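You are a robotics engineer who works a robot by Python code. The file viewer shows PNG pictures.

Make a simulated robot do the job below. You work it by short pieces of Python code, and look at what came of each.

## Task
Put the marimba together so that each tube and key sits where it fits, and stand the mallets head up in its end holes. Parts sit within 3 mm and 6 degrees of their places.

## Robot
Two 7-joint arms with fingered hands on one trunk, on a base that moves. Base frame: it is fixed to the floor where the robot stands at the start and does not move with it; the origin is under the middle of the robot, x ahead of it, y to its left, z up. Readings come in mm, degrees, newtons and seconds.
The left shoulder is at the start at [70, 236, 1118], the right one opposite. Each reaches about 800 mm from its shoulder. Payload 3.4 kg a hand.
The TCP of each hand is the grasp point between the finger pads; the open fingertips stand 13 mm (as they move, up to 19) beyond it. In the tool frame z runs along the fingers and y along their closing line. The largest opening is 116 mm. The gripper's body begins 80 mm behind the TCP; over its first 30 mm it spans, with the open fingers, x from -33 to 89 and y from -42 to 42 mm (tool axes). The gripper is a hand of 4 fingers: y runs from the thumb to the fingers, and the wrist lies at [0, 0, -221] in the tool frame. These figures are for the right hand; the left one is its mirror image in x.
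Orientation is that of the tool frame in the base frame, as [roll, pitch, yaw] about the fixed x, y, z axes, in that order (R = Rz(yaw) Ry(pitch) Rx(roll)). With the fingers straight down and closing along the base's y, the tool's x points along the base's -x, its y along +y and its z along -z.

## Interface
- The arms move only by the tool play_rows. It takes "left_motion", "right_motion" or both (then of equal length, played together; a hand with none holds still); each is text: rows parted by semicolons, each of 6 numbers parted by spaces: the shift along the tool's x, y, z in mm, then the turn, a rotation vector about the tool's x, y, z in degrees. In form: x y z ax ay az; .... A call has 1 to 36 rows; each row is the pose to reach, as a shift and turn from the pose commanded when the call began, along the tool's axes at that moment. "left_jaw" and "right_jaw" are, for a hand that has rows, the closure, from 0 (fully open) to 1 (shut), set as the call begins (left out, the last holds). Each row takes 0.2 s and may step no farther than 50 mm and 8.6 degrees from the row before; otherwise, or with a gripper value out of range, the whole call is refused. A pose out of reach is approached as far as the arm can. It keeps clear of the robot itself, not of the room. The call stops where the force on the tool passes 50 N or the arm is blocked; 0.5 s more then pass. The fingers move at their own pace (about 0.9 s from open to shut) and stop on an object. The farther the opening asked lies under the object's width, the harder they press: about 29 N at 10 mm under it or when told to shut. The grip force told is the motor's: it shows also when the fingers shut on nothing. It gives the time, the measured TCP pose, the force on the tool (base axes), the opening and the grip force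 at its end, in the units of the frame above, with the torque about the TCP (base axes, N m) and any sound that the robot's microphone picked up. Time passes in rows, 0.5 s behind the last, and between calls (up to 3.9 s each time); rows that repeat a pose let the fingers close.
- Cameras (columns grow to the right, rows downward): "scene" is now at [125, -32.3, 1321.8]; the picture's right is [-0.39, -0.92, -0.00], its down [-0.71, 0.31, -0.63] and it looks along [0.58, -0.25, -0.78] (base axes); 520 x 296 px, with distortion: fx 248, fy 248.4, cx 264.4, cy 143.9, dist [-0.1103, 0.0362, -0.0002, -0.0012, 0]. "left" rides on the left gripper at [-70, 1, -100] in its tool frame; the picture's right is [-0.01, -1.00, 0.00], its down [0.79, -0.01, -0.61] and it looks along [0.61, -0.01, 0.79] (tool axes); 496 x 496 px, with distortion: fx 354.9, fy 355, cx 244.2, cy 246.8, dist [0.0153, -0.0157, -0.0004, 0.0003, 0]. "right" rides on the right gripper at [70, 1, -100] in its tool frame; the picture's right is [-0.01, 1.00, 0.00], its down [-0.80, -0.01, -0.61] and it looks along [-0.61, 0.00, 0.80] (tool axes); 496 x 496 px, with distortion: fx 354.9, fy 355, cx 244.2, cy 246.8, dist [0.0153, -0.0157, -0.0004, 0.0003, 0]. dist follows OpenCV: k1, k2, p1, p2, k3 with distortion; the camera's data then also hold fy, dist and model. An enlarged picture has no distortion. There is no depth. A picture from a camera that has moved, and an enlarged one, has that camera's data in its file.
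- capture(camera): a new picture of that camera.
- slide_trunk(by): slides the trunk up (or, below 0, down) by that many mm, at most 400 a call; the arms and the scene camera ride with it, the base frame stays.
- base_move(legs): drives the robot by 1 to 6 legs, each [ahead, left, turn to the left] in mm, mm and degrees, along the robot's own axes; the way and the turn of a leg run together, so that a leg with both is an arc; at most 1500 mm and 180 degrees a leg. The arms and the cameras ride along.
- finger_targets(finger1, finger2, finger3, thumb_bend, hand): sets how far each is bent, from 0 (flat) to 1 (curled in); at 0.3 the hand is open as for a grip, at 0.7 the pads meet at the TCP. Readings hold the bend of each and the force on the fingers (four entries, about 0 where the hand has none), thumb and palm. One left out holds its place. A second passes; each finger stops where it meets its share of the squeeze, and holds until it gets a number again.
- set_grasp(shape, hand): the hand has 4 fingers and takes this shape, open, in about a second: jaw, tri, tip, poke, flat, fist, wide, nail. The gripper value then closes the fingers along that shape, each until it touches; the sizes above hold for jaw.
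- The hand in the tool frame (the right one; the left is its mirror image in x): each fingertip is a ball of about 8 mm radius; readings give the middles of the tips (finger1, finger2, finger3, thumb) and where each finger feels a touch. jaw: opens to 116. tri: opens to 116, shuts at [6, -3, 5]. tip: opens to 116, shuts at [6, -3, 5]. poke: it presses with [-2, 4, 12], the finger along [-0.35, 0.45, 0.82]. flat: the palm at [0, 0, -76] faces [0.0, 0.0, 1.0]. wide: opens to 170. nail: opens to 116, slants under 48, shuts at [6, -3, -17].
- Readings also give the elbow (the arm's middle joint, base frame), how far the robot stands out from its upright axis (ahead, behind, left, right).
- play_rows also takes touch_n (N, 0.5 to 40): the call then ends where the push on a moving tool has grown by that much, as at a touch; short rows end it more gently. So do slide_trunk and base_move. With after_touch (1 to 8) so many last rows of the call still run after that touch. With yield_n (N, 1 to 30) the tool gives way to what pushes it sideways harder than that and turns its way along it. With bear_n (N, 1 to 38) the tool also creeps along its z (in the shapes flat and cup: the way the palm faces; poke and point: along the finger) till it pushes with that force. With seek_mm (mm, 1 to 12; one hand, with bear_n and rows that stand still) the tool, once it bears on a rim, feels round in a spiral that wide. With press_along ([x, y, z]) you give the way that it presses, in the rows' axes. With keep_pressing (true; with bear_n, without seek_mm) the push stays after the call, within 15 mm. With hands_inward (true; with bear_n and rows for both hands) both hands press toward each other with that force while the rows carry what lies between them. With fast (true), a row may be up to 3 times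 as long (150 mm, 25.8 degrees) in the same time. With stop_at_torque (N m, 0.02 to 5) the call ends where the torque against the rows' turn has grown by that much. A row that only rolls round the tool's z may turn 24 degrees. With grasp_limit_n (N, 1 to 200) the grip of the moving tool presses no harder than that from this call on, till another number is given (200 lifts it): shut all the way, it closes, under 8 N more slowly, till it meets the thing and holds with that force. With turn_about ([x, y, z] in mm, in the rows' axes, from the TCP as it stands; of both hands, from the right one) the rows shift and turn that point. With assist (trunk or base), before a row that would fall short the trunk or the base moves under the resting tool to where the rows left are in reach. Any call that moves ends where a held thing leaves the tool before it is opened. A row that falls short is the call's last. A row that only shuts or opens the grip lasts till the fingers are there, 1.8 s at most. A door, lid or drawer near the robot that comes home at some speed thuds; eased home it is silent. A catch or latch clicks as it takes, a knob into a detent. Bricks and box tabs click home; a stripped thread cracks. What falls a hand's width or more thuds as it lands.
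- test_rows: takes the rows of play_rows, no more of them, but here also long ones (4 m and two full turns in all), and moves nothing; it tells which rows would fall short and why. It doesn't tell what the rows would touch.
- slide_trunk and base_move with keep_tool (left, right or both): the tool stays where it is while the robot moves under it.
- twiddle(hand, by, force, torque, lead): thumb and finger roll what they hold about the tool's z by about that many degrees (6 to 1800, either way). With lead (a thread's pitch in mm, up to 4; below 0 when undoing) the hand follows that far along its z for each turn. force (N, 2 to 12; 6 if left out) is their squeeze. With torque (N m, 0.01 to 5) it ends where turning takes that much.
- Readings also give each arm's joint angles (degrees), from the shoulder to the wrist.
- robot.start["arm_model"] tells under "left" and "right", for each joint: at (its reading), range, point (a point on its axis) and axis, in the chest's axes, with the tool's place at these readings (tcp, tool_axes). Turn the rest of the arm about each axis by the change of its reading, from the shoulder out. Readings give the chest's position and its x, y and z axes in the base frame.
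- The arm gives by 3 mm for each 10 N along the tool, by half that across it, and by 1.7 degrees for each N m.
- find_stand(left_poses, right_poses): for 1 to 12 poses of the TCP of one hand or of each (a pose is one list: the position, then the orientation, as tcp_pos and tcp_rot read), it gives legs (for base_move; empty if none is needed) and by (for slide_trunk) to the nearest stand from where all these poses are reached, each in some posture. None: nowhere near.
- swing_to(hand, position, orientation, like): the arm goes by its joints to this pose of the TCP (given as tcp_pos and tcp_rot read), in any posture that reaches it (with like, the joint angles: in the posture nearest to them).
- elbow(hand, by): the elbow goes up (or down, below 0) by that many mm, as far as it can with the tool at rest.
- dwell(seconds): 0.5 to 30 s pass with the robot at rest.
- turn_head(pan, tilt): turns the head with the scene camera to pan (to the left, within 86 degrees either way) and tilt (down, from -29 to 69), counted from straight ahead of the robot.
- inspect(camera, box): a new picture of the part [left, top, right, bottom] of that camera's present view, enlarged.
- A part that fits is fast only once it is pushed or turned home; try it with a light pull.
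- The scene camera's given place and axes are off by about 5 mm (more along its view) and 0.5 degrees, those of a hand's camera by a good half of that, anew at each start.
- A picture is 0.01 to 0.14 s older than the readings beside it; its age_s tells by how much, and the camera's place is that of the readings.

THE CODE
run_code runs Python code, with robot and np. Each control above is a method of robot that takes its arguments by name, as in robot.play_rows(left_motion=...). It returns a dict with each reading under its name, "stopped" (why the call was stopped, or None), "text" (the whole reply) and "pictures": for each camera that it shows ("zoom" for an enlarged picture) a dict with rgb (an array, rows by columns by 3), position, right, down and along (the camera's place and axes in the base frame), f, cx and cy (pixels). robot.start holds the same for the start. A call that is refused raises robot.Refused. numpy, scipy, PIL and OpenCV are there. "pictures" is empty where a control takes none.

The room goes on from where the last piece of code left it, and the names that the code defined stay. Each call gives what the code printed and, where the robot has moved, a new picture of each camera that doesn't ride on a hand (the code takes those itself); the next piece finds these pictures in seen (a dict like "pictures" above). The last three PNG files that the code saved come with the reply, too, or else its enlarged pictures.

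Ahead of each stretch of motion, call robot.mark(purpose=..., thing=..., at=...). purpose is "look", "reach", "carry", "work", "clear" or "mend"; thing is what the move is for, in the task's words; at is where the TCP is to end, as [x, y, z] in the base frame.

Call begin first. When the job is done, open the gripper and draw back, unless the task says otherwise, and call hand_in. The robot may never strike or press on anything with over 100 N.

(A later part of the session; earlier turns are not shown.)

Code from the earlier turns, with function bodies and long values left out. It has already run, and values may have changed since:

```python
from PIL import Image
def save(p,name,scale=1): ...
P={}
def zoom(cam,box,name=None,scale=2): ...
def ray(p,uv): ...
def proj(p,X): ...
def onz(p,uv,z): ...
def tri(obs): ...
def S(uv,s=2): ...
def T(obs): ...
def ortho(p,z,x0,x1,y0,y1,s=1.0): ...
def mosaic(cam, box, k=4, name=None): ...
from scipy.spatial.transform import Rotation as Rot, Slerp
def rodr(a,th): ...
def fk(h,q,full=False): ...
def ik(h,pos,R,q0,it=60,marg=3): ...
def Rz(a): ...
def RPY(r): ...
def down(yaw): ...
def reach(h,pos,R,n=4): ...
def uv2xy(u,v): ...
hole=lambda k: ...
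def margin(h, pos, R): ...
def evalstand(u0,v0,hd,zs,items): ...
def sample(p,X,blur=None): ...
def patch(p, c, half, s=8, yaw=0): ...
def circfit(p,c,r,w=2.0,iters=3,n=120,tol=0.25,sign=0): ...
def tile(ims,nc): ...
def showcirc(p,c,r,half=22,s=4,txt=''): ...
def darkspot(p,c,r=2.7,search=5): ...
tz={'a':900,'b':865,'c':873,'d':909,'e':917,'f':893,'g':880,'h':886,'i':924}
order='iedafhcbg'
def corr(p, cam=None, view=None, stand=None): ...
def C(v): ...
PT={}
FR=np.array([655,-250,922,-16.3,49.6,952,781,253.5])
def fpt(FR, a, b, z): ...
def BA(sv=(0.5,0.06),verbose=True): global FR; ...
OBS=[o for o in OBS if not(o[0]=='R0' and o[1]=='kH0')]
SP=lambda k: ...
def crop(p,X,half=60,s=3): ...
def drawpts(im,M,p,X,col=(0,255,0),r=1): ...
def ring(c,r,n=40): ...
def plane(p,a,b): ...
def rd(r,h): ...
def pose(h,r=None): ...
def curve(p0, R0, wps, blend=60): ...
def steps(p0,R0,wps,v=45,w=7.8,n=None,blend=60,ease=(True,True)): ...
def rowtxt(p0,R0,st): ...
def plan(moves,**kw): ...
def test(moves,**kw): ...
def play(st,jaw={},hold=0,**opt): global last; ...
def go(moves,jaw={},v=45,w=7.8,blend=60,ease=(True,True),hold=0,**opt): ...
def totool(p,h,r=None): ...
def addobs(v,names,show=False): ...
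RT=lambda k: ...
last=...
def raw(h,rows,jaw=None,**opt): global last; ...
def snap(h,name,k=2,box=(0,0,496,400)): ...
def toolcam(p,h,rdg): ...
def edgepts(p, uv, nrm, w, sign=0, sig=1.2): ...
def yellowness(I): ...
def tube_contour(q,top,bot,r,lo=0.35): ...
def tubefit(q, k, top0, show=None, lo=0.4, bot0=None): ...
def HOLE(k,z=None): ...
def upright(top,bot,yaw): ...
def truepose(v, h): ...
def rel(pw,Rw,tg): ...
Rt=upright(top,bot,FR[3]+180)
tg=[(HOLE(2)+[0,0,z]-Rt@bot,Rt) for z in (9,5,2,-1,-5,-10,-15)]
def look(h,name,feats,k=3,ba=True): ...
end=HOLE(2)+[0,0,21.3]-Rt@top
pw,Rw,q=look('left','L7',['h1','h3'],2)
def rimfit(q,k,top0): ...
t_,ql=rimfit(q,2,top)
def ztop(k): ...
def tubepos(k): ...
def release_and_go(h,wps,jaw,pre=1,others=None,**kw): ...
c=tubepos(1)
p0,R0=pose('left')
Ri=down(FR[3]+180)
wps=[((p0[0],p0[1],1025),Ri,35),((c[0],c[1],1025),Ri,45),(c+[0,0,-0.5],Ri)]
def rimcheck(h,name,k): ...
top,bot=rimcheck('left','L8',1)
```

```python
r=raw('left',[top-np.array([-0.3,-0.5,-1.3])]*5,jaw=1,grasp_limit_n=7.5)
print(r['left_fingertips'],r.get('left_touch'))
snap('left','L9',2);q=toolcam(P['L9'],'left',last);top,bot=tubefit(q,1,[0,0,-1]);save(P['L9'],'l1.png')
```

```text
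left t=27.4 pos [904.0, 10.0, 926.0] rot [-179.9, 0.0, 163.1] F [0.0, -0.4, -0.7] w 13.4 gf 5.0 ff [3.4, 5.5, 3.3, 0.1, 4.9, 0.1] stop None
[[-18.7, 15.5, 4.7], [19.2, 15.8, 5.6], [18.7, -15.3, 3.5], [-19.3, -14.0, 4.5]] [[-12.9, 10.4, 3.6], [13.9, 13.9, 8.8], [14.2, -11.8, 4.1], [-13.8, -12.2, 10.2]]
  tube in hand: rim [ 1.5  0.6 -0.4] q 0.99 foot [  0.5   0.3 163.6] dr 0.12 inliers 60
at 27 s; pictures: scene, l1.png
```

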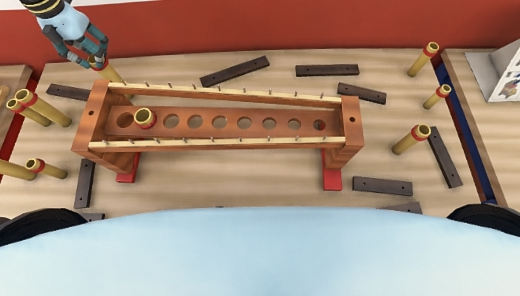

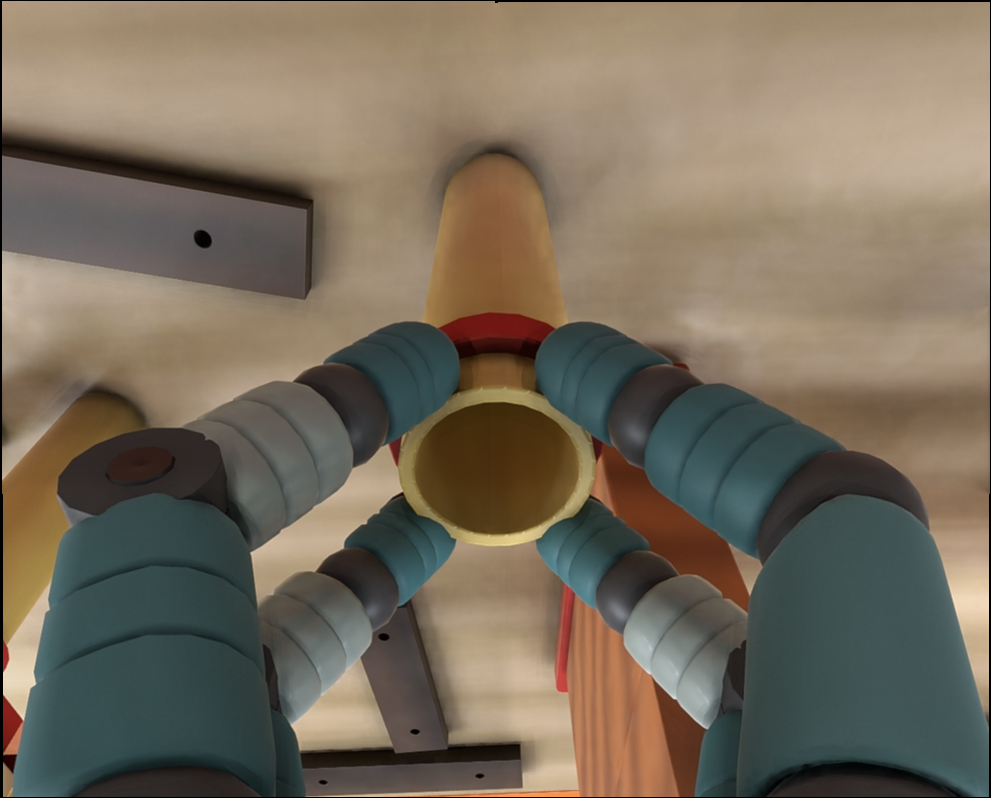

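```python
YAW={'left':FR[3]+180,'right':FR[3]}
def carry_tube(h,k,top,bot,via=[],b1=45,dry=False,yaw=None):
    Rt=upright(top,bot,YAW[h] if yaw is None else yaw);tgt=HOLE(k)+[0,0,12]-Rt@bot
    p0,R0=pose(h);zc=968+bot[2]+18
    wps=[((p0[0],p0[1],zc),R0,b1)]+[((x,y,zc),None) for x,y in via]+[((tgt[0],tgt[1],zc),Rt,25),(tgt,Rt)]
    t=test({h:wps},v=42)
    if dry or not t[0].startswith('every row'): print(t);return False
    robot.mark(purpose='carry',thing=f'tube {k}',at=(HOLE(k)+[0,0,21]-Rt@top).round().tolist())
    go({h:wps},v=42);return True
SEAT={2}
def aim_tube(h,name,k,top,feats,lo=0.4):
    pw,Rw,q=look(h,name,feats);top,bot=tubefit(q,k,top,'t.png',lo=lo)
    print('foot - hole',pw+Rw@bot-HOLE(k),'rim - hole',pw+Rw@top-HOLE(k));save(P[name],'l1.png',0.6)
    return pw,Rw,top,bot
carry_tube('left',1,top,bot)
pw,Rw,top,bot=aim_tube('left','L10',1,top,['h3','h4','h5','eL','kB1'])
```

```text
left t=30.5 n=13 pos [ 717.9  -58.1 1097.2] rot [180.0, -0.3, 163.1] err [0.9 0.1 1.2] 0.3deg F [-0.9, -0.5, -0.9] w 12.3 gf 7.1 stop None
  >> ["left joints allow a turn about the tool's z of: [130.0, -220.0]"]
L10 h3 d [0.2 1.4 0. ] r 17.19 q 0.97 
L10 h4 d [0.1 1.5 0. ] r 16.50 q 0.99 
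L10 h5 d [0.2 1.1 0. ] r 15.94 q 0.55 skip
L10 eL d [0.3 1.3 0. ] r 5.72 q 1.00 
L10 kB1 d [0.1 1.4 0. ] r 3.06 q 1.00 
  tube in hand: rim [ 1.5  0.1 -0.1] q 1.00 foot [  1.7  -1.4 163.9] dr 0.18 inliers 56
foot - hole [-0.9 -2.7 13. ] rim - hole [  0.4  -1.5 177. ]
at 31 s; pictures: scene, t.png, l1.png
```

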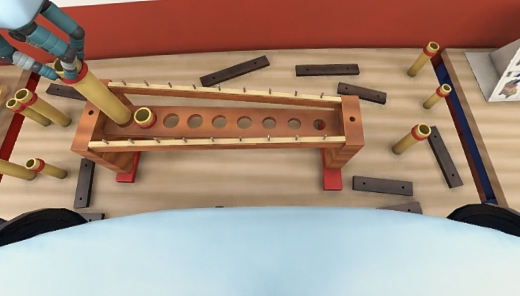

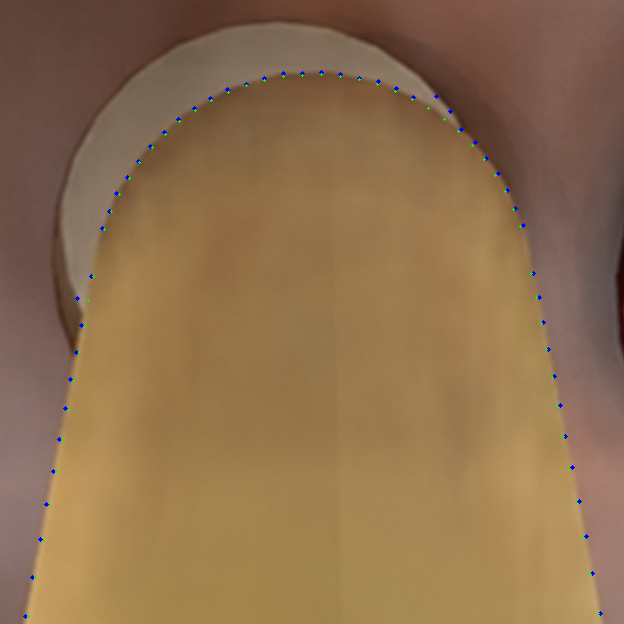

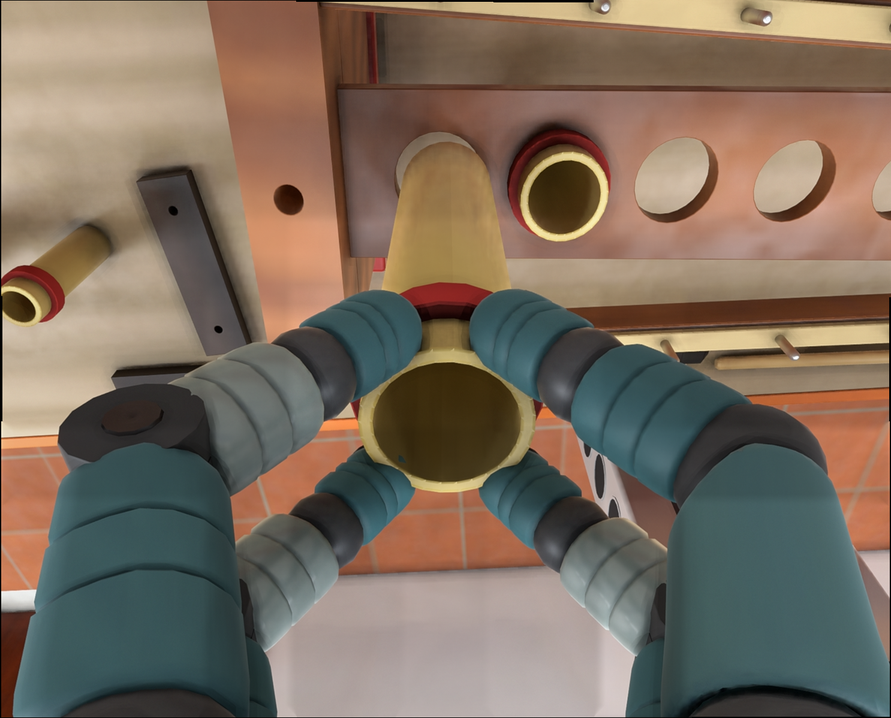

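```python
def insert_tube(h,k,pw,Rw,top,bot,above=1.0,yaw=None):
    Rt=upright(top,bot,YAW[h] if yaw is None else yaw)
    tg=[(HOLE(k)+[0,0,z]-Rt@bot,Rt) for z in (9,5,2,-2,-7,-12)]
    m0=pose(h)
    r=raw(h,rel(pw,Rw,tg),touch_n=3)
    if r['stopped'] or r[h+'_force'][2]>2.5: print('not in');return False
    p1,R1=tg[-1];end=HOLE(k)+[0,0,21+above]-Rt@top
    r=raw(h,rel(p1,R1,steps(p1,R1,[(end,Rt)],v=24)))
    return True
insert_tube('left',1,pw,Rw,top,bot,above=1.5)
save(snap('left','L11',2),'l1.png')
```

```text
left t=32.1 pos [717.5, -56.1, 1086.3] rot [179.5, -0.3, 163.7] F [0.2, 0.0, -0.5] w 12.3 gf 7.7 ff [8.3, 11.4, 7.4, 0.0, 8.5, 0.0] stop stopped in row 5 (left hand): the force on the tool changed by as much as was asked; the commanded pose now lies on the row's line, as far along as the tool got
  >> ["stopped in row 5 (left hand): the force on the tool changed by as much as was asked; the commanded pose now lies on the row's line, as far along as the tool got"]
not in
at 32 s; pictures: scene, l1.png
```

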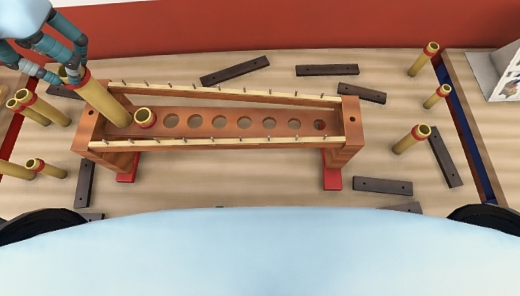

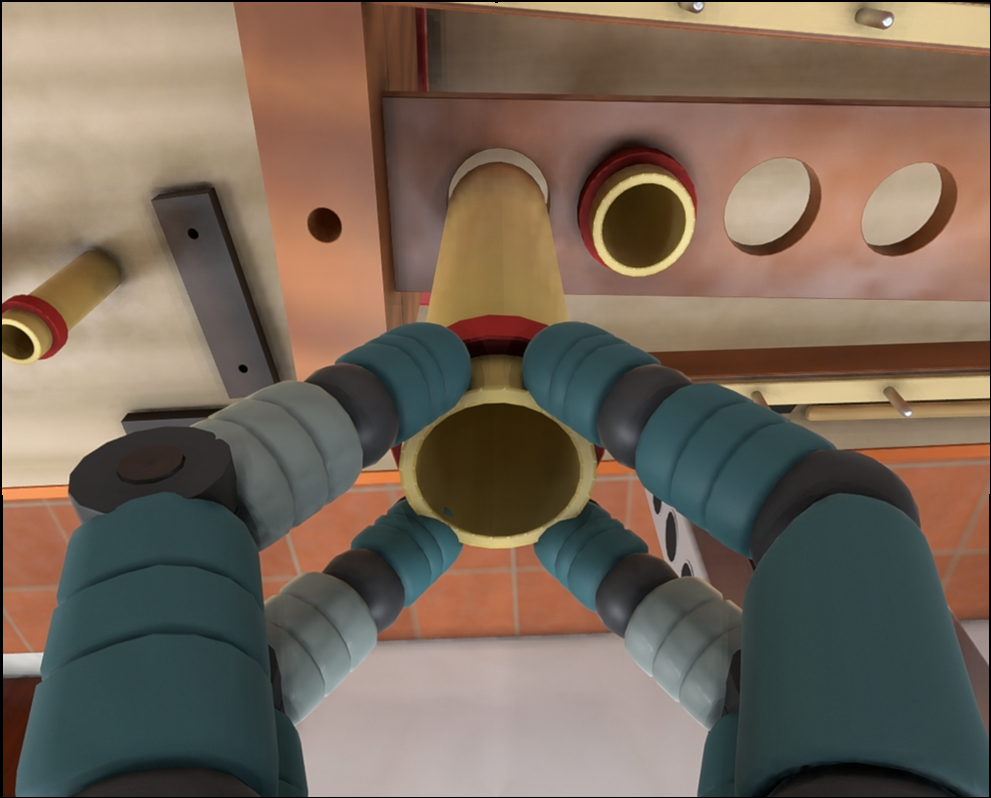

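```python
top0,bot0=top.copy(),bot.copy()
pw,Rw,top,bot=aim_tube('left','L11',1,top,['h3','h4','eL','kB1','kB0'])
s=mosaic('scene',[70,40,200,150],5,'S3');s['stand']=1
addobs('S3',['h3','h4','h5']);BA(sv=(0.7,0.12),verbose=False)
pw,Rw,q=truepose('L11','left')
p=C('S3');im,M=crop(p,HOLE(1),110,4);drawpts(im,M,p,ring(pw+Rw@bot,RT(1)),r=2);drawpts(im,M,p,ring(HOLE(1),RT(1)+.9),(0,0,255),2);Image.fromarray(im).save('t2.png')
print(pw,Rot.from_matrix(Rw).as_euler('xyz',degrees=True))
```

```text
L11 h3 d [ 0.3 -0.3  0. ] r 17.19 q 0.97 
L11 h4 d [ 0.2 -0.3  0. ] r 16.50 q 0.97 
L11 eL d [ 0.3 -0.3  0. ] r 5.73 q 1.00 
L11 kB1 d [ 0.6 -0.3  0. ] r 3.09 q 1.00 
L11 kB0 d [ 0.7 -0.4  0. ] r 3.03 q 1.00 
  tube in hand: rim [ 1.7 -0.7 -0.4] q 0.99 foot [  3.3  -2.6 163.6] dr 0.15 inliers 59
foot - hole [-2.9  1.3  2.3] rim - hole [ -0.4   1.  166.2]
S3 h3 d [-0.2 -0.   0. ] r 17.17 q 1.00 
S3 h4 d [-0.2 -0.   0. ] r 16.44 q 0.69 skip
S3 h5 d [0. 0. 0.] r 15.64 q 0.00 skip
[ 717.3  -55.9 1086.3] [179.5  -0.3 163.7]
at 32 s; pictures: t.png, l1.png, t2.png
```

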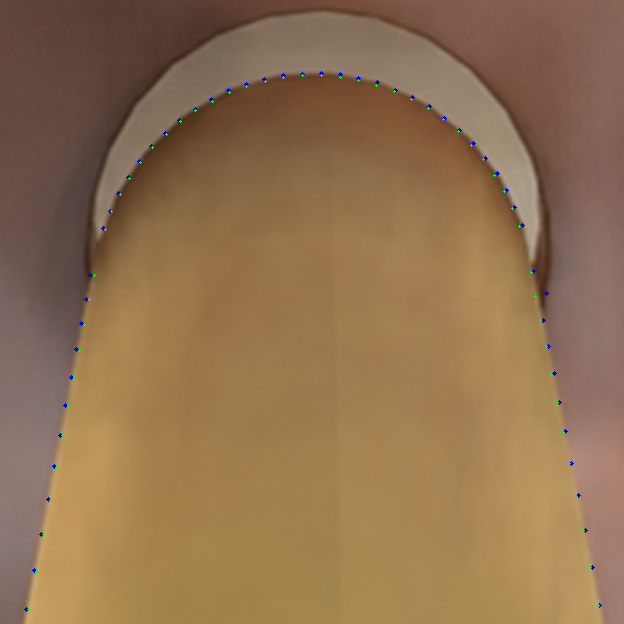

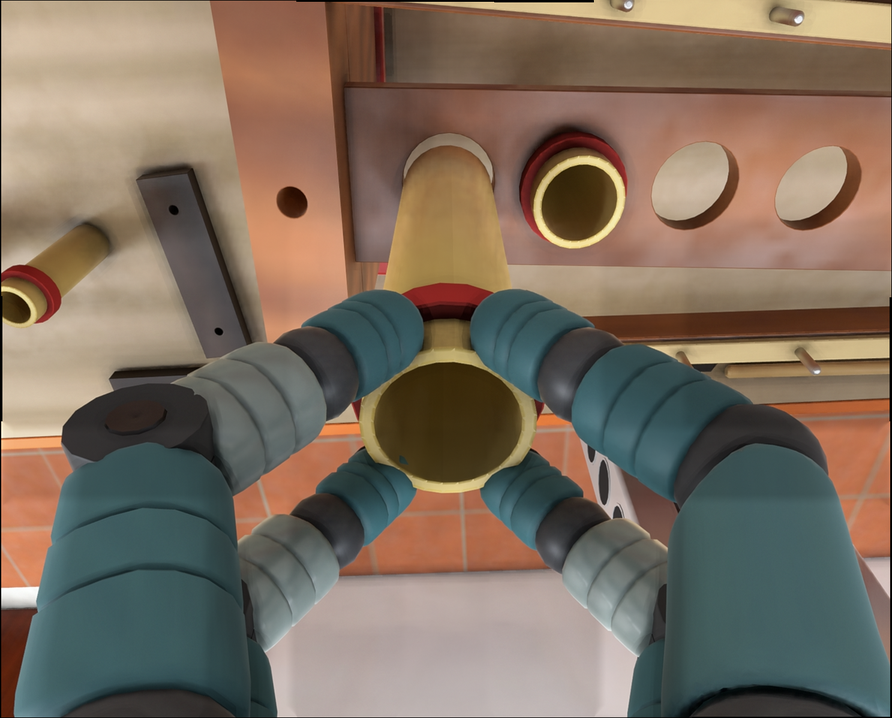

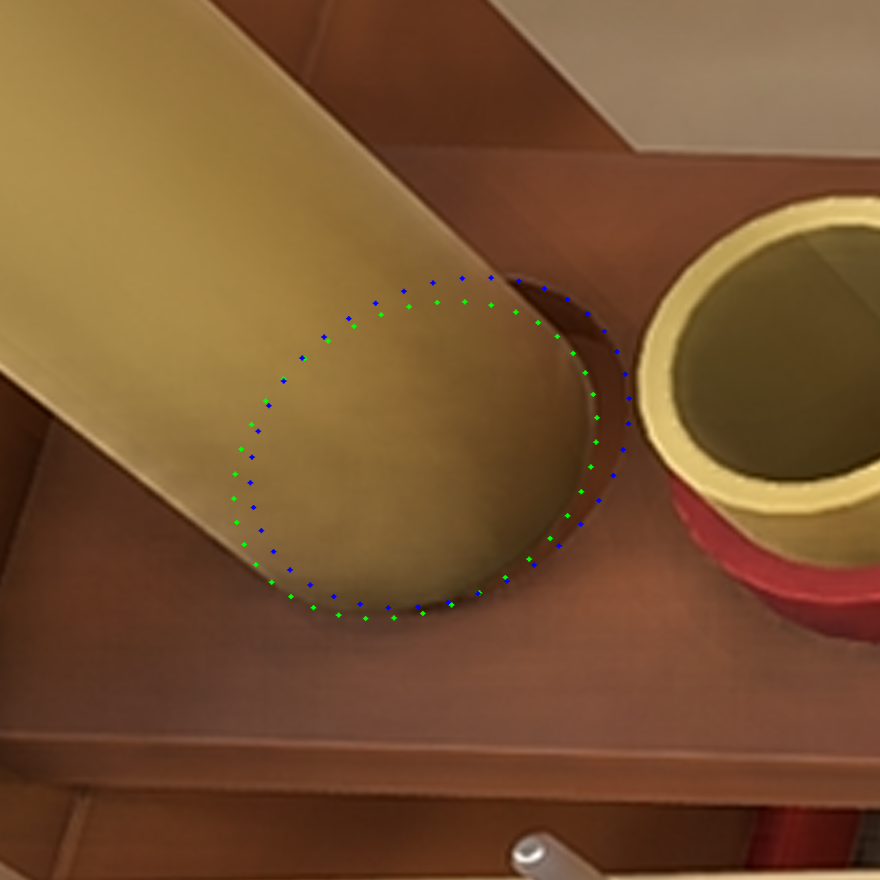

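```python
def enter(h,k,pw,Rw,bot,zs=None,touch=3):
    z0=(pw+Rw@bot-HOLE(k))[2]
    if zs is None: zs=[z for z in (9,5.5,3,1) if z<z0-1.5]; zs=([z0] if len(zs)<2 else [])+zs+[-2,-6,-11]
    tg=[(HOLE(k)+[0,0,z]-Rw@bot,Rw) for z in zs]
    r=raw(h,rel(pw,Rw,tg),touch_n=touch)
    return (not r['stopped']) and r[h+'_force'][2]<2.5,tg[-1]
def lower(h,k,p1,R1,top,above=1.5):
    end=HOLE(k)+[0,0,21+above]-R1@top
    return raw(h,rel(p1,R1,steps(p1,R1,[(end,R1)],v=24)))
robot.mark(purpose='mend',thing='tube 1',at=(HOLE(1)+[0,0,21]).round().tolist())
ok,(p1,R1)=enter('left',1,pw,Rw,bot,zs=[2.5,1.5,-1,-5,-10]);print(ok)
if ok:
    robot.mark(purpose='carry',thing='tube 1',at=(HOLE(1)+[0,0,21]).round().tolist())
    lower('left',1,p1,R1,top)
save(snap('left','L12',2),'l1.png')
```

```text
left t=33.7 pos [720.1, -57.6, 1073.2] rot [179.6, -0.4, 163.7] F [0.3, -0.7, -0.4] w 11.9 gf 7.2 ff [8.1, 11.4, 7.8, 0.0, 8.9, 0.0] stop None
True
left t=36.0 pos [718.5, -56.7, 942.8] rot [179.6, 0.0, 163.7] F [0.5, 0.1, 3.8] w 12.2 gf 7.5 ff [9.2, 14.2, 8.1, 0.1, 10.7, 0.0] stop None
at 36 s; pictures: scene, l1.png
```

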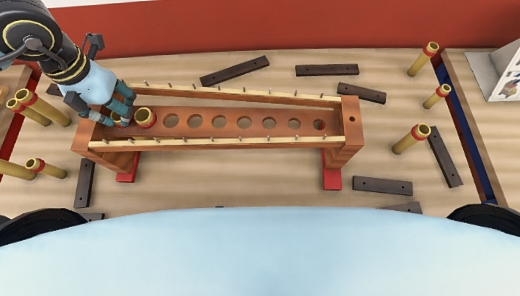

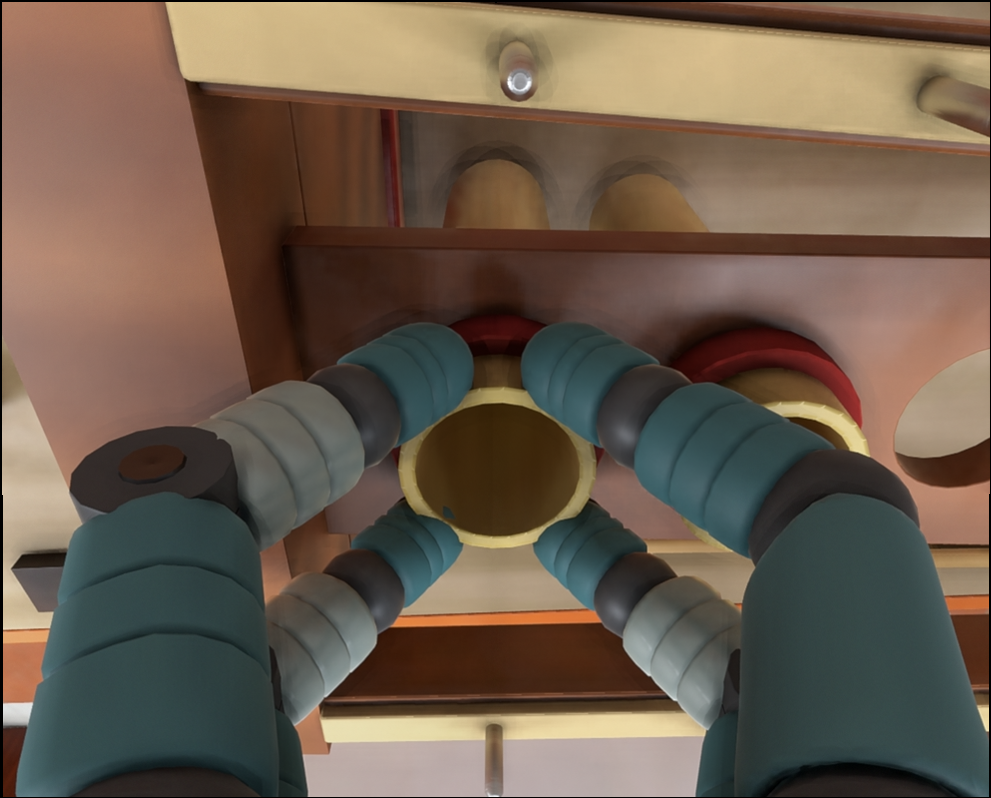

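```python
SEAT.add(1)
RT=lambda k:17.9-0.755*(k-1)
def to_tube(h,k,jaw,zc=1025,dz=1.0,yaw=None,via=[],pre=1,others=None,b2=45):
    c=tubepos(k);p0,R0=pose(h);R=down(YAW[h] if yaw is None else yaw)
    wps=[((p0[0],p0[1],zc),R0,35)]+[((x,y,zc),None) for x,y in via]+[((c[0],c[1],zc),R,b2),(c+[0,0,dz],R)]
    t=test({h:wps},v=42)
    if not t[0].startswith('every row'): print(t);return False
    robot.mark(purpose='reach',thing=f'tube {k}',at=(c+[0,0,dz]).round().tolist())
    release_and_go(h,wps,jaw,pre=pre,others=others,v=42);return True
to_tube('left',3,0.735,dz=2.5)
top,bot=rimcheck('left','L13',3)
```

```text
left t=41.5 n=14 pos [861.6 198.8 911.6] rot [179.8, 0.2, 163.2] err [-1.4  0.3  1.5] 0.3deg F [-1.1, 0.4, 0.1] w 32.4 gf 0.0 stop None
  >> ["left joints allow a turn about the tool's z of: [70.0, -270.0]"]
  tube in hand: rim [-0.2 -1.5  3.1] q 1.00 foot [  0.8  -2.2 149.1] dr 0.04 inliers 56
at 41 s; pictures: scene, l1.png
```

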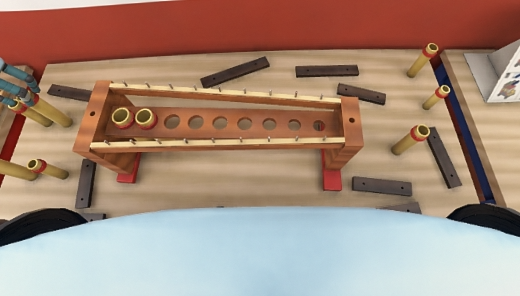

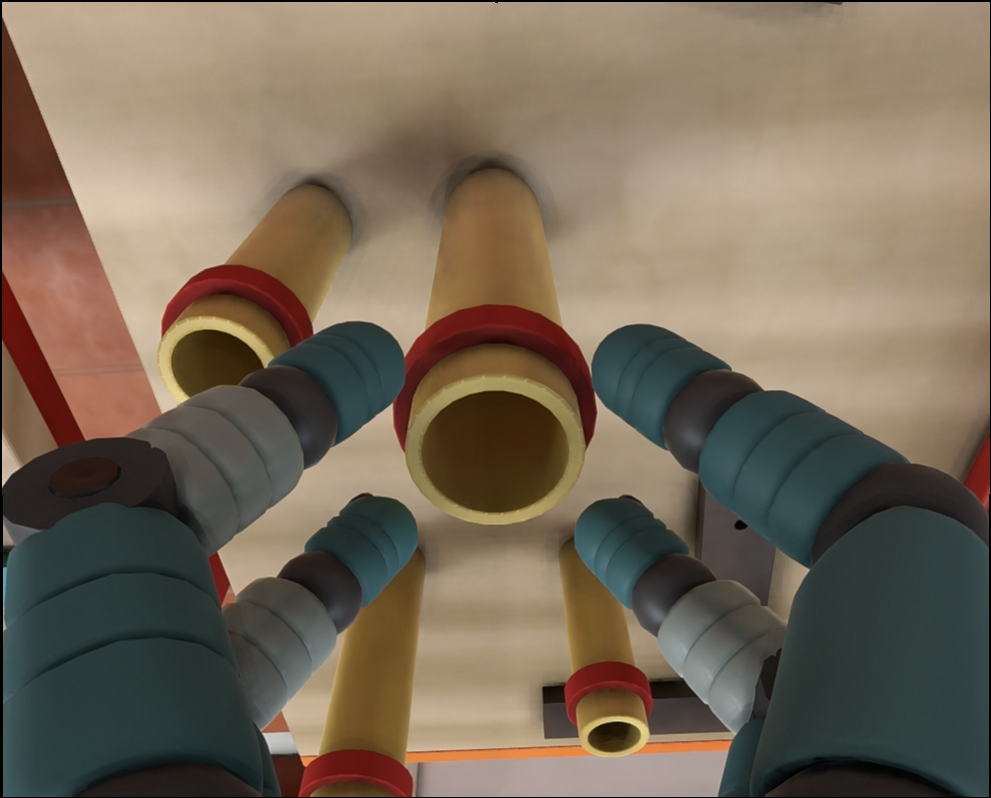

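```python
r=robot.capture(camera='left');print(r.keys());print(r['text'][:300])
for v in ('L1','L3','L4','L5','L6','L7','L8','L9','L10','L11','L12','L13'):
    rdg=P[v].get('read') or {'left_tcp_pos':[703.2,-372.6,1233.6],'left_tcp_rot':[179.9,-0.2,165.9]}
    q=totool(P[v],'left',rdg)
    with np.printoptions(precision=3): print(v,q['position'].round(1),q['right'],q['along'])
p=r['pictures']['left'];print(p['position'],P['L13']['position'],p['age_s'])
for nm,pp,rdg in (('r0',P['r0'],robot.start),('l0',P['l0'],robot.start)):
    q=totool(pp,'right' if nm=='r0' else 'left',rdg)
    with np.printoptions(precision=4): print(nm,q['position'],q['right'],q['down'],q['along'])
```

```text
dict_keys(['stopped', 'text', 'taken', 'pictures'])
taken
L1 [-69.6   1.2 -98.8] [-0.01  -1.     0.001] [ 0.606 -0.005  0.795]
L3 [-70.5   0.9 -99. ] [-0.011 -1.     0.   ] [ 0.605 -0.006  0.796]
L4 [ -70.8    1.3 -100.8] [-0.011 -1.    -0.   ] [ 0.606 -0.006  0.796]
L5 [-69.6   1.2 -99.8] [-0.012 -1.    -0.003] [ 0.608 -0.01   0.794]
L6 [-68.9   1.8 -99.2] [-0.007 -1.    -0.001] [ 0.605 -0.005  0.796]
L7 [-69.8   1.1 -99.7] [-0.009 -1.    -0.001] [ 0.607 -0.006  0.795]
L8 [ -69.1    2.4 -100.4] [-0.009 -1.    -0.001] [ 0.607 -0.006  0.795]
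L9 [ -69.8    1.9 -100. ] [-0.011 -1.     0.001] [ 0.608 -0.006  0.794]
L10 [-69.7   1.5 -99.5] [-0.01  -1.     0.001] [ 0.607 -0.006  0.795]
L11 [-69.3   0.9 -99.4] [-0.008 -1.    -0.001] [ 0.607 -0.006  0.795]
L12 [ -69.4    0.6 -100.4] [-0.007 -1.     0.003] [ 0.608 -0.002  0.794]
L13 [-69.2  -0.2 -99. ] [-0.01  -1.    -0.002] [ 0.607 -0.007  0.794]
[ 927.4  178.4 1010.8] [ 927.4  178.4 1010.8] 0.054
r0 [  70.3052    1.3546 -100.2   ] [-0.0068  0.9999 -0.0003] [-0.7956 -0.0056 -0.6058] [-0.6058 -0.0038  0.7956]
l0 [-69.8      0.6723 -98.699 ] [-0.0091 -1.     -0.0014] [ 0.7946 -0.0063 -0.607 ] [ 0.607  -0.0067  0.7947]
at 41 s; pictures: none, as the robot has not moved
```

```python
HE={}
def mkHE(h):
    qs=[totool(p,h,p['read']) for p in P.values() if p.get('cam')==h and 'read' in p]
    if h=='right': qs.append(totool(P['r0'],'right',robot.start))
    pos=np.mean([q['position'] for q in qs]+[[70 if h=='right' else -70,1,-100]]*3,0)
    Rm=Rot.from_matrix([np.stack([q['right'],q['down'],q['along']],1) for q in qs]).mean().as_matrix()
    HE[h]=(pos,Rm)
mkHE('left');mkHE('right');print(HE)
def toolcam(p,h,rdg=None):
    q=dict(p);pos,Rm=HE[h];q.update(position=pos,right=Rm[:,0],down=Rm[:,1],along=Rm[:,2]);return corr(q)
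for v,k,t0 in (('L4',2,[0,0,-1]),('L5',2,[0,0,-1]),('L9',1,[1,0,-1]),('L10',1,[1,0,-1]),('L11',1,[1,0,-1]),('L13',3,[0,0,3])):
    print(v,end='');top,bot=tubefit(toolcam(P[v],'left'),k,t0)
```

```text
{'left': (array([-69.7,   1.2, -99.8]), array([[-0. ,  0.8,  0.6],
       [-1. , -0. , -0. ],
       [-0. , -0.6,  0.8]])), 'right': (array([  70.1,    1.1, -100. ]), array([[-0. , -0.8, -0.6],
       [ 1. , -0. , -0. ],
       [-0. , -0.6,  0.8]]))}
L4  tube in hand: rim [ 0.7 -0.5 -0.4] q 0.98 foot [  1.1   0.7 154.6] dr 0.07 inliers 60
L5  tube in hand: rim [ 0.  -1.2 -1.7] q 1.00 foot [  1.3  -0.6 153.3] dr 0.08 inliers 58
L9  tube in hand: rim [ 1.9 -0.3  0.6] q 0.99 foot [  0.5  -0.9 164.6] dr 0.09 inliers 60
L10  tube in hand: rim [ 2.  -0.3  0.3] q 1.00 foot [  1.9  -1.9 164.3] dr 0.16 inliers 56
L11  tube in hand: rim [ 1.7 -0.5 -0.1] q 0.99 foot [  3.1  -2.3 163.9] dr 0.13 inliers 59
L13  tube in hand: rim [-0.8  0.   2.4] q 1.00 foot [  0.2  -0.4 148.4] dr 0.06 inliers 56
at 41 s; pictures: none, as the robot has not moved
```

```python
def grip_tube(h,k,top,want,name,lim=5.5,n=5):
    r=raw(h,[top-np.array(want)]*n,jaw=1,grasp_limit_n=lim)
    print(r[h+'_fingertips'],r.get(h+'_touch'))
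    snap(h,name,2);q=toolcam(P[name],h);save(P[name],'l0.png',0.7)
    return tubefit(q,k,want)
top,bot=grip_tube('left',3,top,[0.3,-0.5,0],'L14')
if min(last['left_finger forces'][i] for i in (0,1,2,4))>0.5:
    carry_tube('left',3,top,bot,b1=60)
    pw,Rw,top,bot=aim_tube('left','L15',3,top,['h4','h5','h6','eL'])
```

```text
left t=43.0 pos [863.3, 198.1, 909.3] rot [179.8, 0.2, 163.2] F [-0.5, 0.2, 0.5] w 13.1 gf 4.1 ff [5.5, 3.1, 4.2, 0.0, 3.7, 0.0] stop None
[[-18.9, 13.6, 3.7], [19.0, 8.5, 3.9], [19.7, -9.4, 3.9], [-19.0, -14.5, 3.1]] [[-13.5, 11.0, 3.6], [12.7, 6.7, 3.9], [12.2, -7.1, 5.1], [-14.9, -10.6, 3.7]]
  tube in hand: rim [-1.7 -0.4 -0.8] q 0.97 foot [  1.3  -2.1 145.1] dr -0.00 inliers 57
left t=47.7 n=17 pos [ 687.7 -153.6 1078.2] rot [179.5, 0.9, 163.6] err [ 2.  -1.5  0.6] 0.4deg F [-0.4, 0.0, -0.1] w 11.6 gf 3.4 stop None
  >> ["left joints allow a turn about the tool's z of: [150.0, -200.0]"]
L15 h4 d [ 0.4 -0.6  0. ] r 16.51 q 0.99 
L15 h5 d [ 0.8 -0.5  0. ] r 15.98 q 1.00 
L15 h6 d [ 0.6 -0.7  0. ] r 14.94 q 0.93 
L15 eL d [ 0.3 -0.4  0. ] r 5.77 q 0.63 skip
  tube in hand: rim [-1.7 -0.5 -0.5] q 0.98 foot [  0.6   0.5 145.5] dr 0.10 inliers 54
foot - hole [ 2.   1.5 11.5] rim - hole [  1.7  -1.2 157.4]
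at 48 s; pictures: scene, l0.png, t.png, l1.png
```

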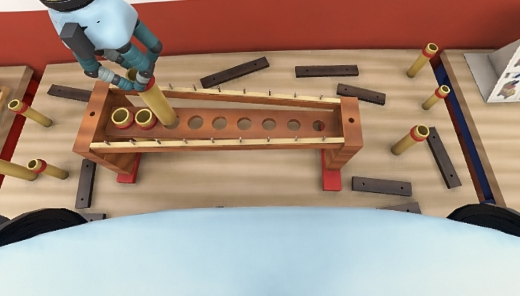

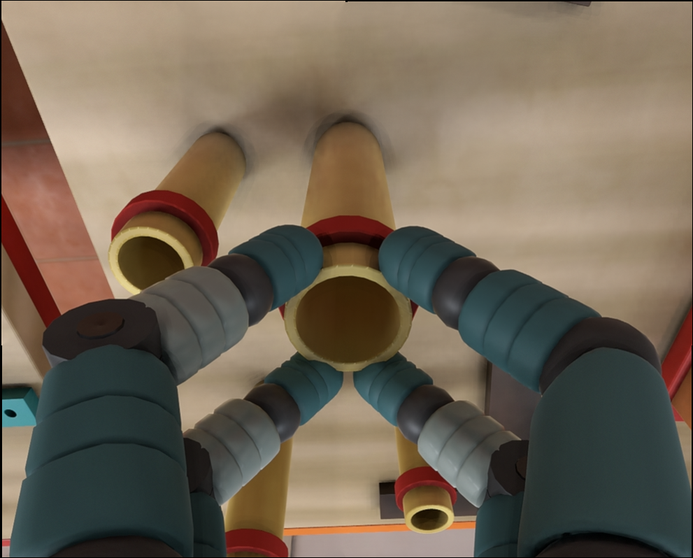

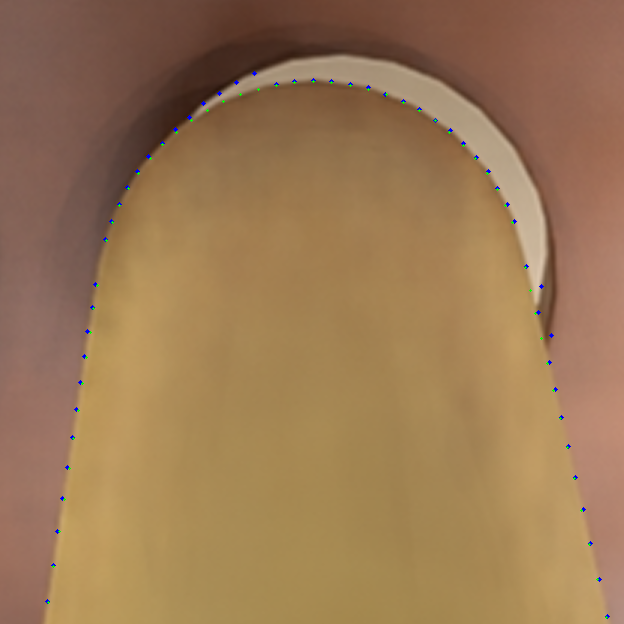

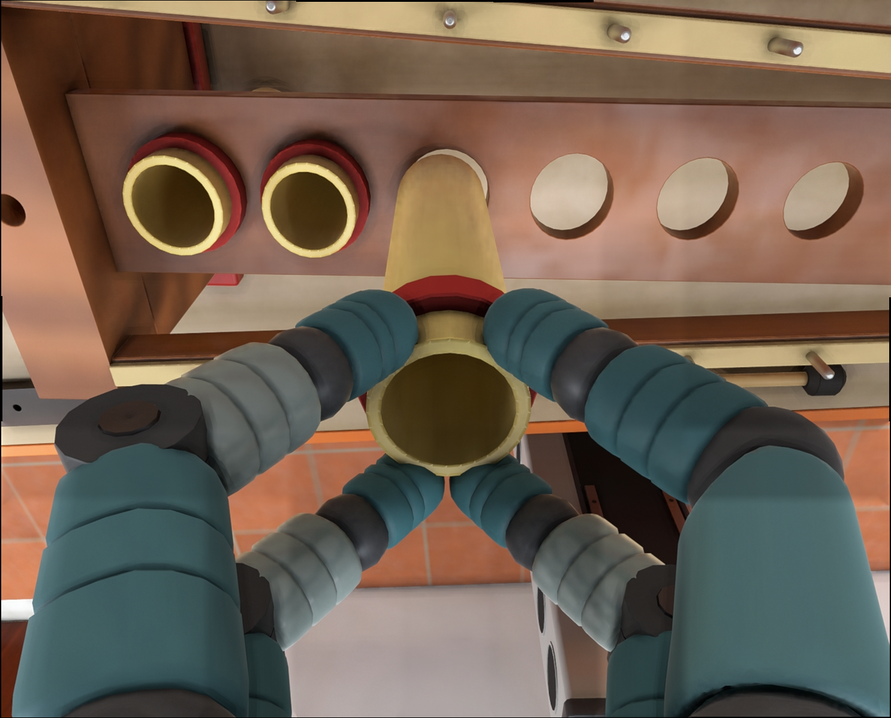

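```python
def lower(h,k,p1,R1,top,above=1.5):
    end=HOLE(k)+[0,0,22+above]-R1@top
    return raw(h,rel(p1,R1,steps(p1,R1,[(end,R1)],v=24)))
ok,(p1,R1)=enter('left',3,pw,Rw,bot);print(ok)
if ok: lower('left',3,p1,R1,top,1.0)
save(snap('left','L16',2),'l1.png')
```

```text
left t=49.5 pos [684.6, -152.6, 1053.4] rot [179.5, 0.9, 163.6] F [0.4, -0.6, 0.0] w 11.6 gf 3.9 ff [5.6, 2.2, 3.9, 0.1, 4.0, 0.1] stop None
True
left t=51.5 pos [685.5, -152.0, 943.2] rot [179.5, 0.9, 163.6] F [0.9, 0.5, 7.1] w 11.9 gf 5.8 ff [6.7, 4.6, 8.5, 0.0, 5.6, 0.0] stop None
at 52 s; pictures: scene, l1.png
```

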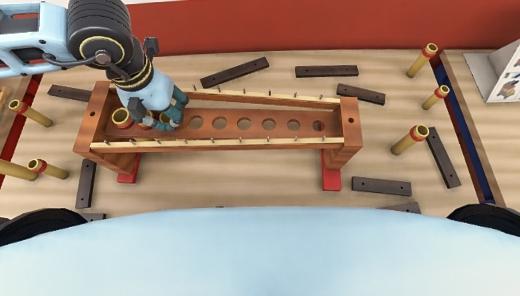

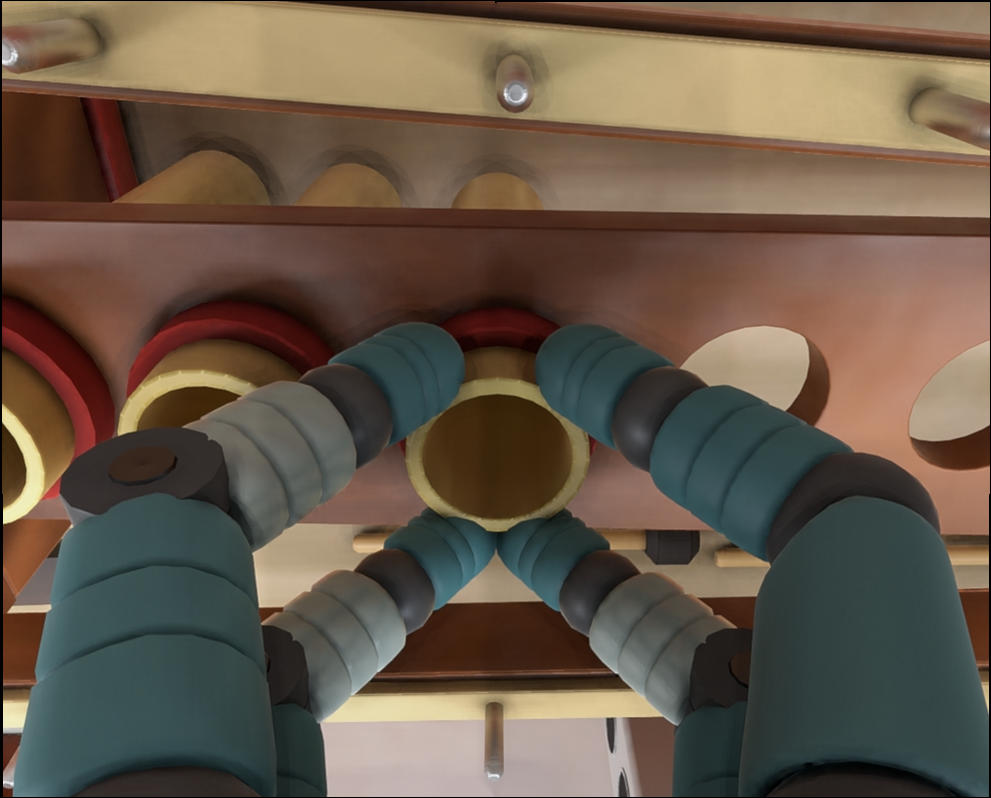

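```python
SEAT.add(3)
addobs('L13',['tb','kB1']);addobs('L11',['tb']);addobs('L10',['tb'])
BA(sv=(0.7,0.12),verbose=False)
for k in range(1,10): print(k,PT['t'+order[k-1]],ztop(k))
o=[o for o in OBS if o[1]=='ta'][0];PT['ta']=onz(C(o[0]),o[2],ztop(4));tz['a']=ztop(4);print(PT['ta'])
to_tube('left',4,0.69,dz=-9.5)
top,bot=rimcheck('left','L17',4)
```

```text
L13 tb d [-2.  -1.4  0. ] r 9.55 q 1.00 
L13 kB1 d [-1.9 -1.5  0. ] r 2.96 q 0.70 skip
L11 tb d [-0.1  0.   0. ] r 9.68 q 0.68 skip
L10 tb d [-0.1 -0.1  0. ] r 9.65 q 0.82 
1 [903.9   9.  926. ] 925.9392525250814
2 [793.7 138.7 916.9] 916.9392525250814
3 [862.6 197.9 907.9] 907.9392525250814
4 [721.4 287.2 900. ] 898.9392525250814
5 [ 545.  -675.   889.9] 889.9392525250814
6 [ 761.8 -837.1  881. ] 880.9392525250814
7 [877.9 257.7 872.1] 871.9392525250814
8 [701.7 198.7 863. ] 862.9392525250814
9 [ 645.9 -825.4  854. ] 853.9392525250814
[722.9 288.  898.9]
left t=58.0 n=18 pos [725.4 288.1 889.1] rot [179.9, -0.2, 163.1] err [ 2.5  0.1 -0.3] 0.3deg F [-0.6, 0.1, -1.0] w 36.6 gf 0.1 stop None
  >> ["left joints allow a turn about the tool's z of: [60.0, -280.0]"]
  tube in hand: rim [ 2.4 -1.5 -9.4] q 0.99 foot [  2.5  -2.  127.6] dr 0.08 inliers 56
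at 58 s; pictures: scene, l1.png
```

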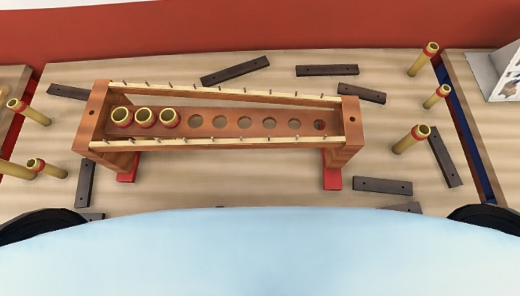

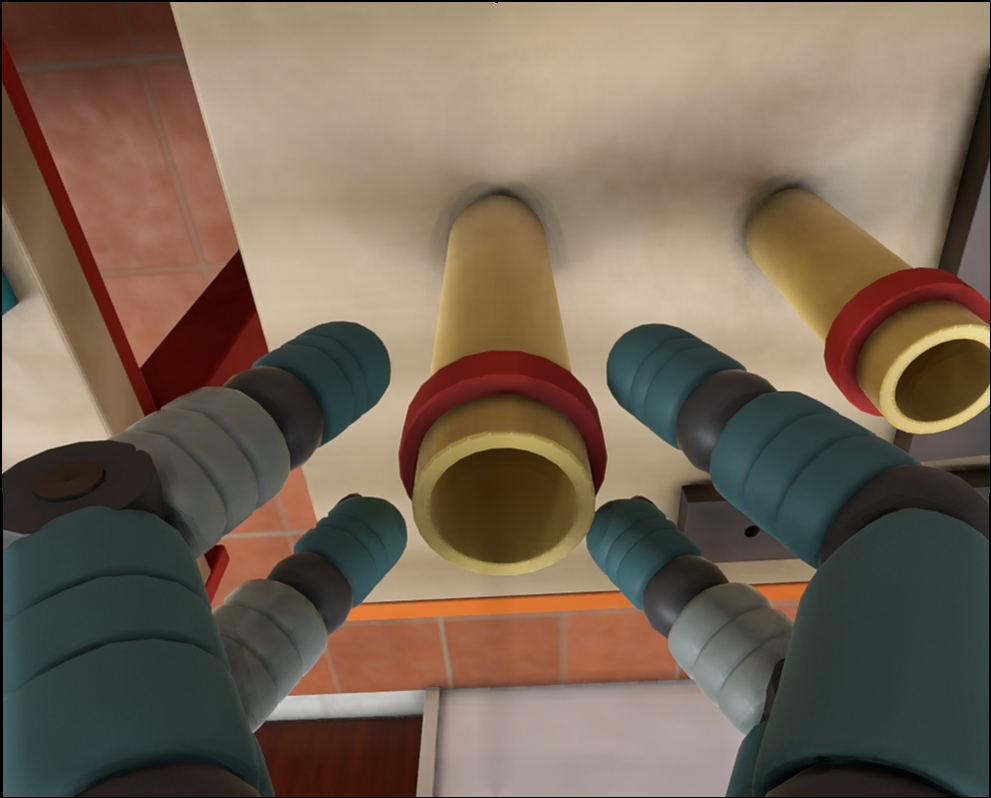

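```python
top,bot=grip_tube('left',4,top,[0.4,-0.5,-12.3],'L18',lim=6)
if min(last['left_finger forces'][i] for i in (0,1,2,4))>0.5 and abs(top[2]+12.3)<2.5:
    carry_tube('left',4,top,bot,b1=60)
    pw,Rw,top,bot=aim_tube('left','L19',4,top,['h5','h6','h7'],lo=0.45)
```

```text
left t=59.4 pos [722.8, 288.8, 887.1] rot [179.9, -0.2, 163.1] F [-0.2, -0.1, 0.2] w 16.7 gf 4.1 ff [3.1, 4.0, 2.4, 0.0, 4.2, 0.1] stop None
[[-19.0, 18.1, 4.2], [18.8, 16.4, 5.0], [19.9, -16.2, 3.6], [-18.4, -14.5, 5.4]] [[-14.2, 14.2, 3.7], [14.2, 13.1, 5.3], [14.2, -10.9, 4.2], [-14.9, -10.9, 4.0]]
  tube in hand: rim [  1.    0.7 -12.4] q 1.00 foot [  0.9   0.2 124.6] dr 0.10 inliers 53
left t=64.8 n=20 pos [ 674.9 -202.5 1055.6] rot [179.6, 0.1, 163.1] err [ 1.3 -0.7 -1.7] 0.4deg F [0.0, 0.6, -0.4] w 16.7 gf 4.1 stop None
  >> ["left joints allow a turn about the tool's z of: [150.0, -200.0]"]
L19 h5 d [0.3 1.  0. ] r 15.94 q 1.00 
L19 h6 d [0.4 1.  0. ] r 15.15 q 0.99 
L19 h7 d [0.3 0.9 0. ] r 14.19 q 0.98 
  tube in hand: rim [  0.7   0.1 -13.1] q 1.00 foot [  1.2   1.3 123.9] dr 0.19 inliers 56
foot - hole [ 0.2  1.  11.1] rim - hole [  0.1  -1.2 148.1]
at 65 s; pictures: scene, l0.png, t.png, l1.png
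```

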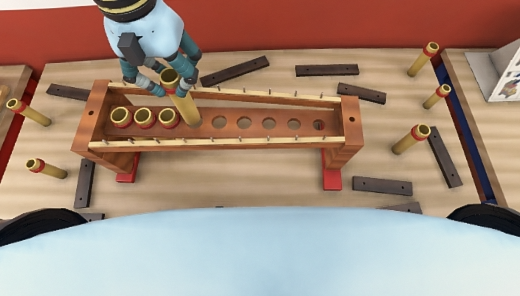

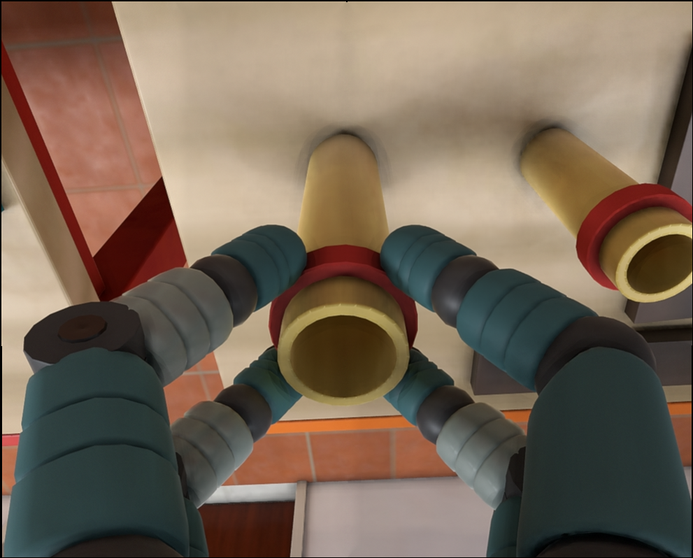

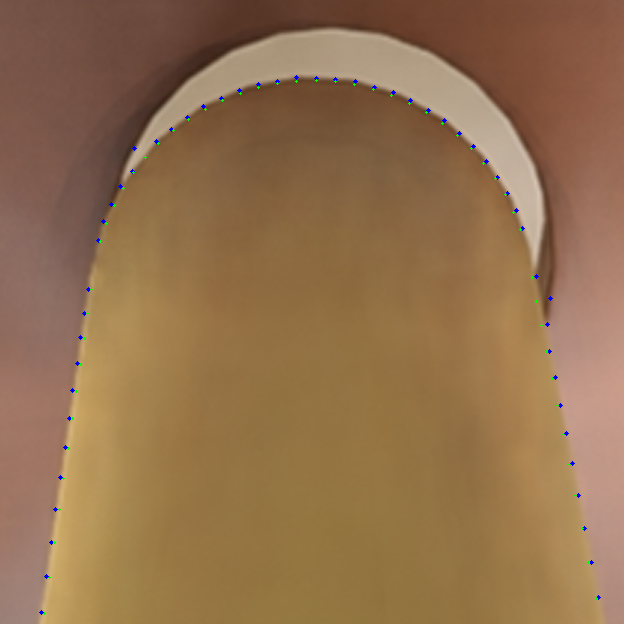

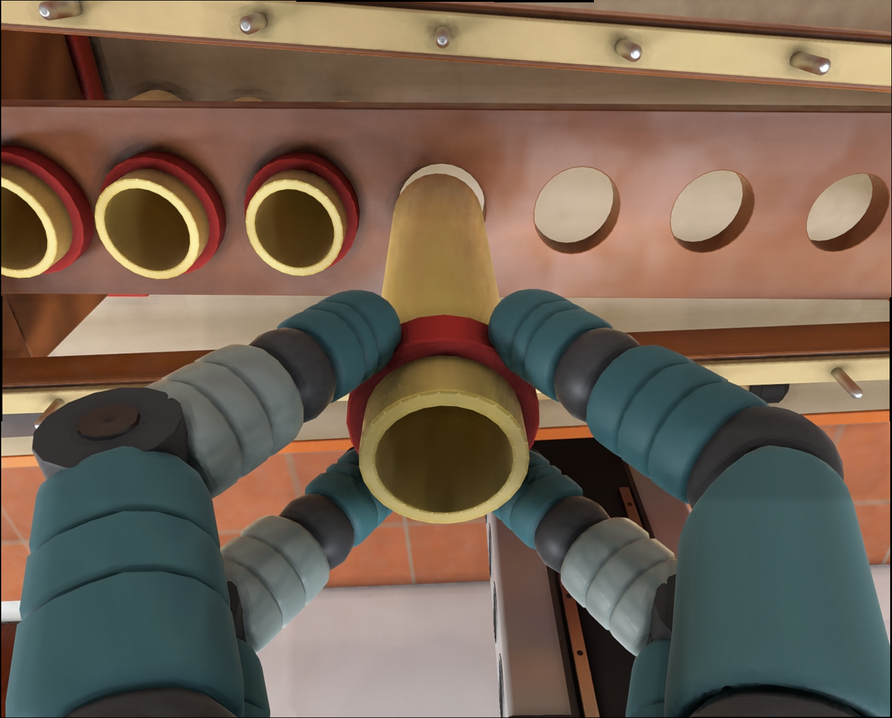

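```python
ok,(p1,R1)=enter('left',4,pw,Rw,bot);print(ok)
if ok: lower('left',4,p1,R1,top,6.0)
save(snap('left','L20',2),'l1.png')
def tube_wps(h,k,zc=1025,dz=-10.5,yaw=None,via=[],b2=45,lift=True):
    c=tubepos(k);p0,R0=pose(h);R=down(YAW[h] if yaw is None else yaw)
    return ([((p0[0],p0[1],zc),R0,35)] if lift else [])+[((x,y,zc),None) for x,y in via]+[((c[0],c[1],zc),R,b2),(c+[0,0,dz],R)]
wl=tube_wps('left',7);wr=tube_wps('right',5,zc=985,yaw=255,lift=False)
print(test({'left':wl,'right':wr},v=42))
```

```text
left t=66.9 pos [674.5, -203.3, 1034.6] rot [179.6, 0.1, 163.2] F [0.5, -0.4, 0.3] w 16.1 gf 4.0 ff [3.7, 5.4, 3.3, 0.0, 6.0, 0.1] stop None
True
left t=68.7 pos [671.7, -200.6, 936.9] rot [179.6, 0.1, 163.1] F [0.4, -0.5, 0.0] w 17.2 gf 5.8 ff [5.6, 7.2, 5.0, 0.1, 8.4, 0.0] stop None
('every row is in reach\nleft fingertips at the last pose, as now bent (base frame): [[900.0, 269.0, 857.0], [863.0, 279.0, 857.0], [854.0, 249.0, 857.0], [890.0, 238.0, 857.0]]\nright fingertips at the last pose, as now bent (base frame): [[476.0, -675.0, 876.0], [486.0, -639.0, 876.0], [613.0, -673.0, 876.0], [604.0, -709.0, 876.0]]', 19)
at 69 s; pictures: scene, l1.png
```

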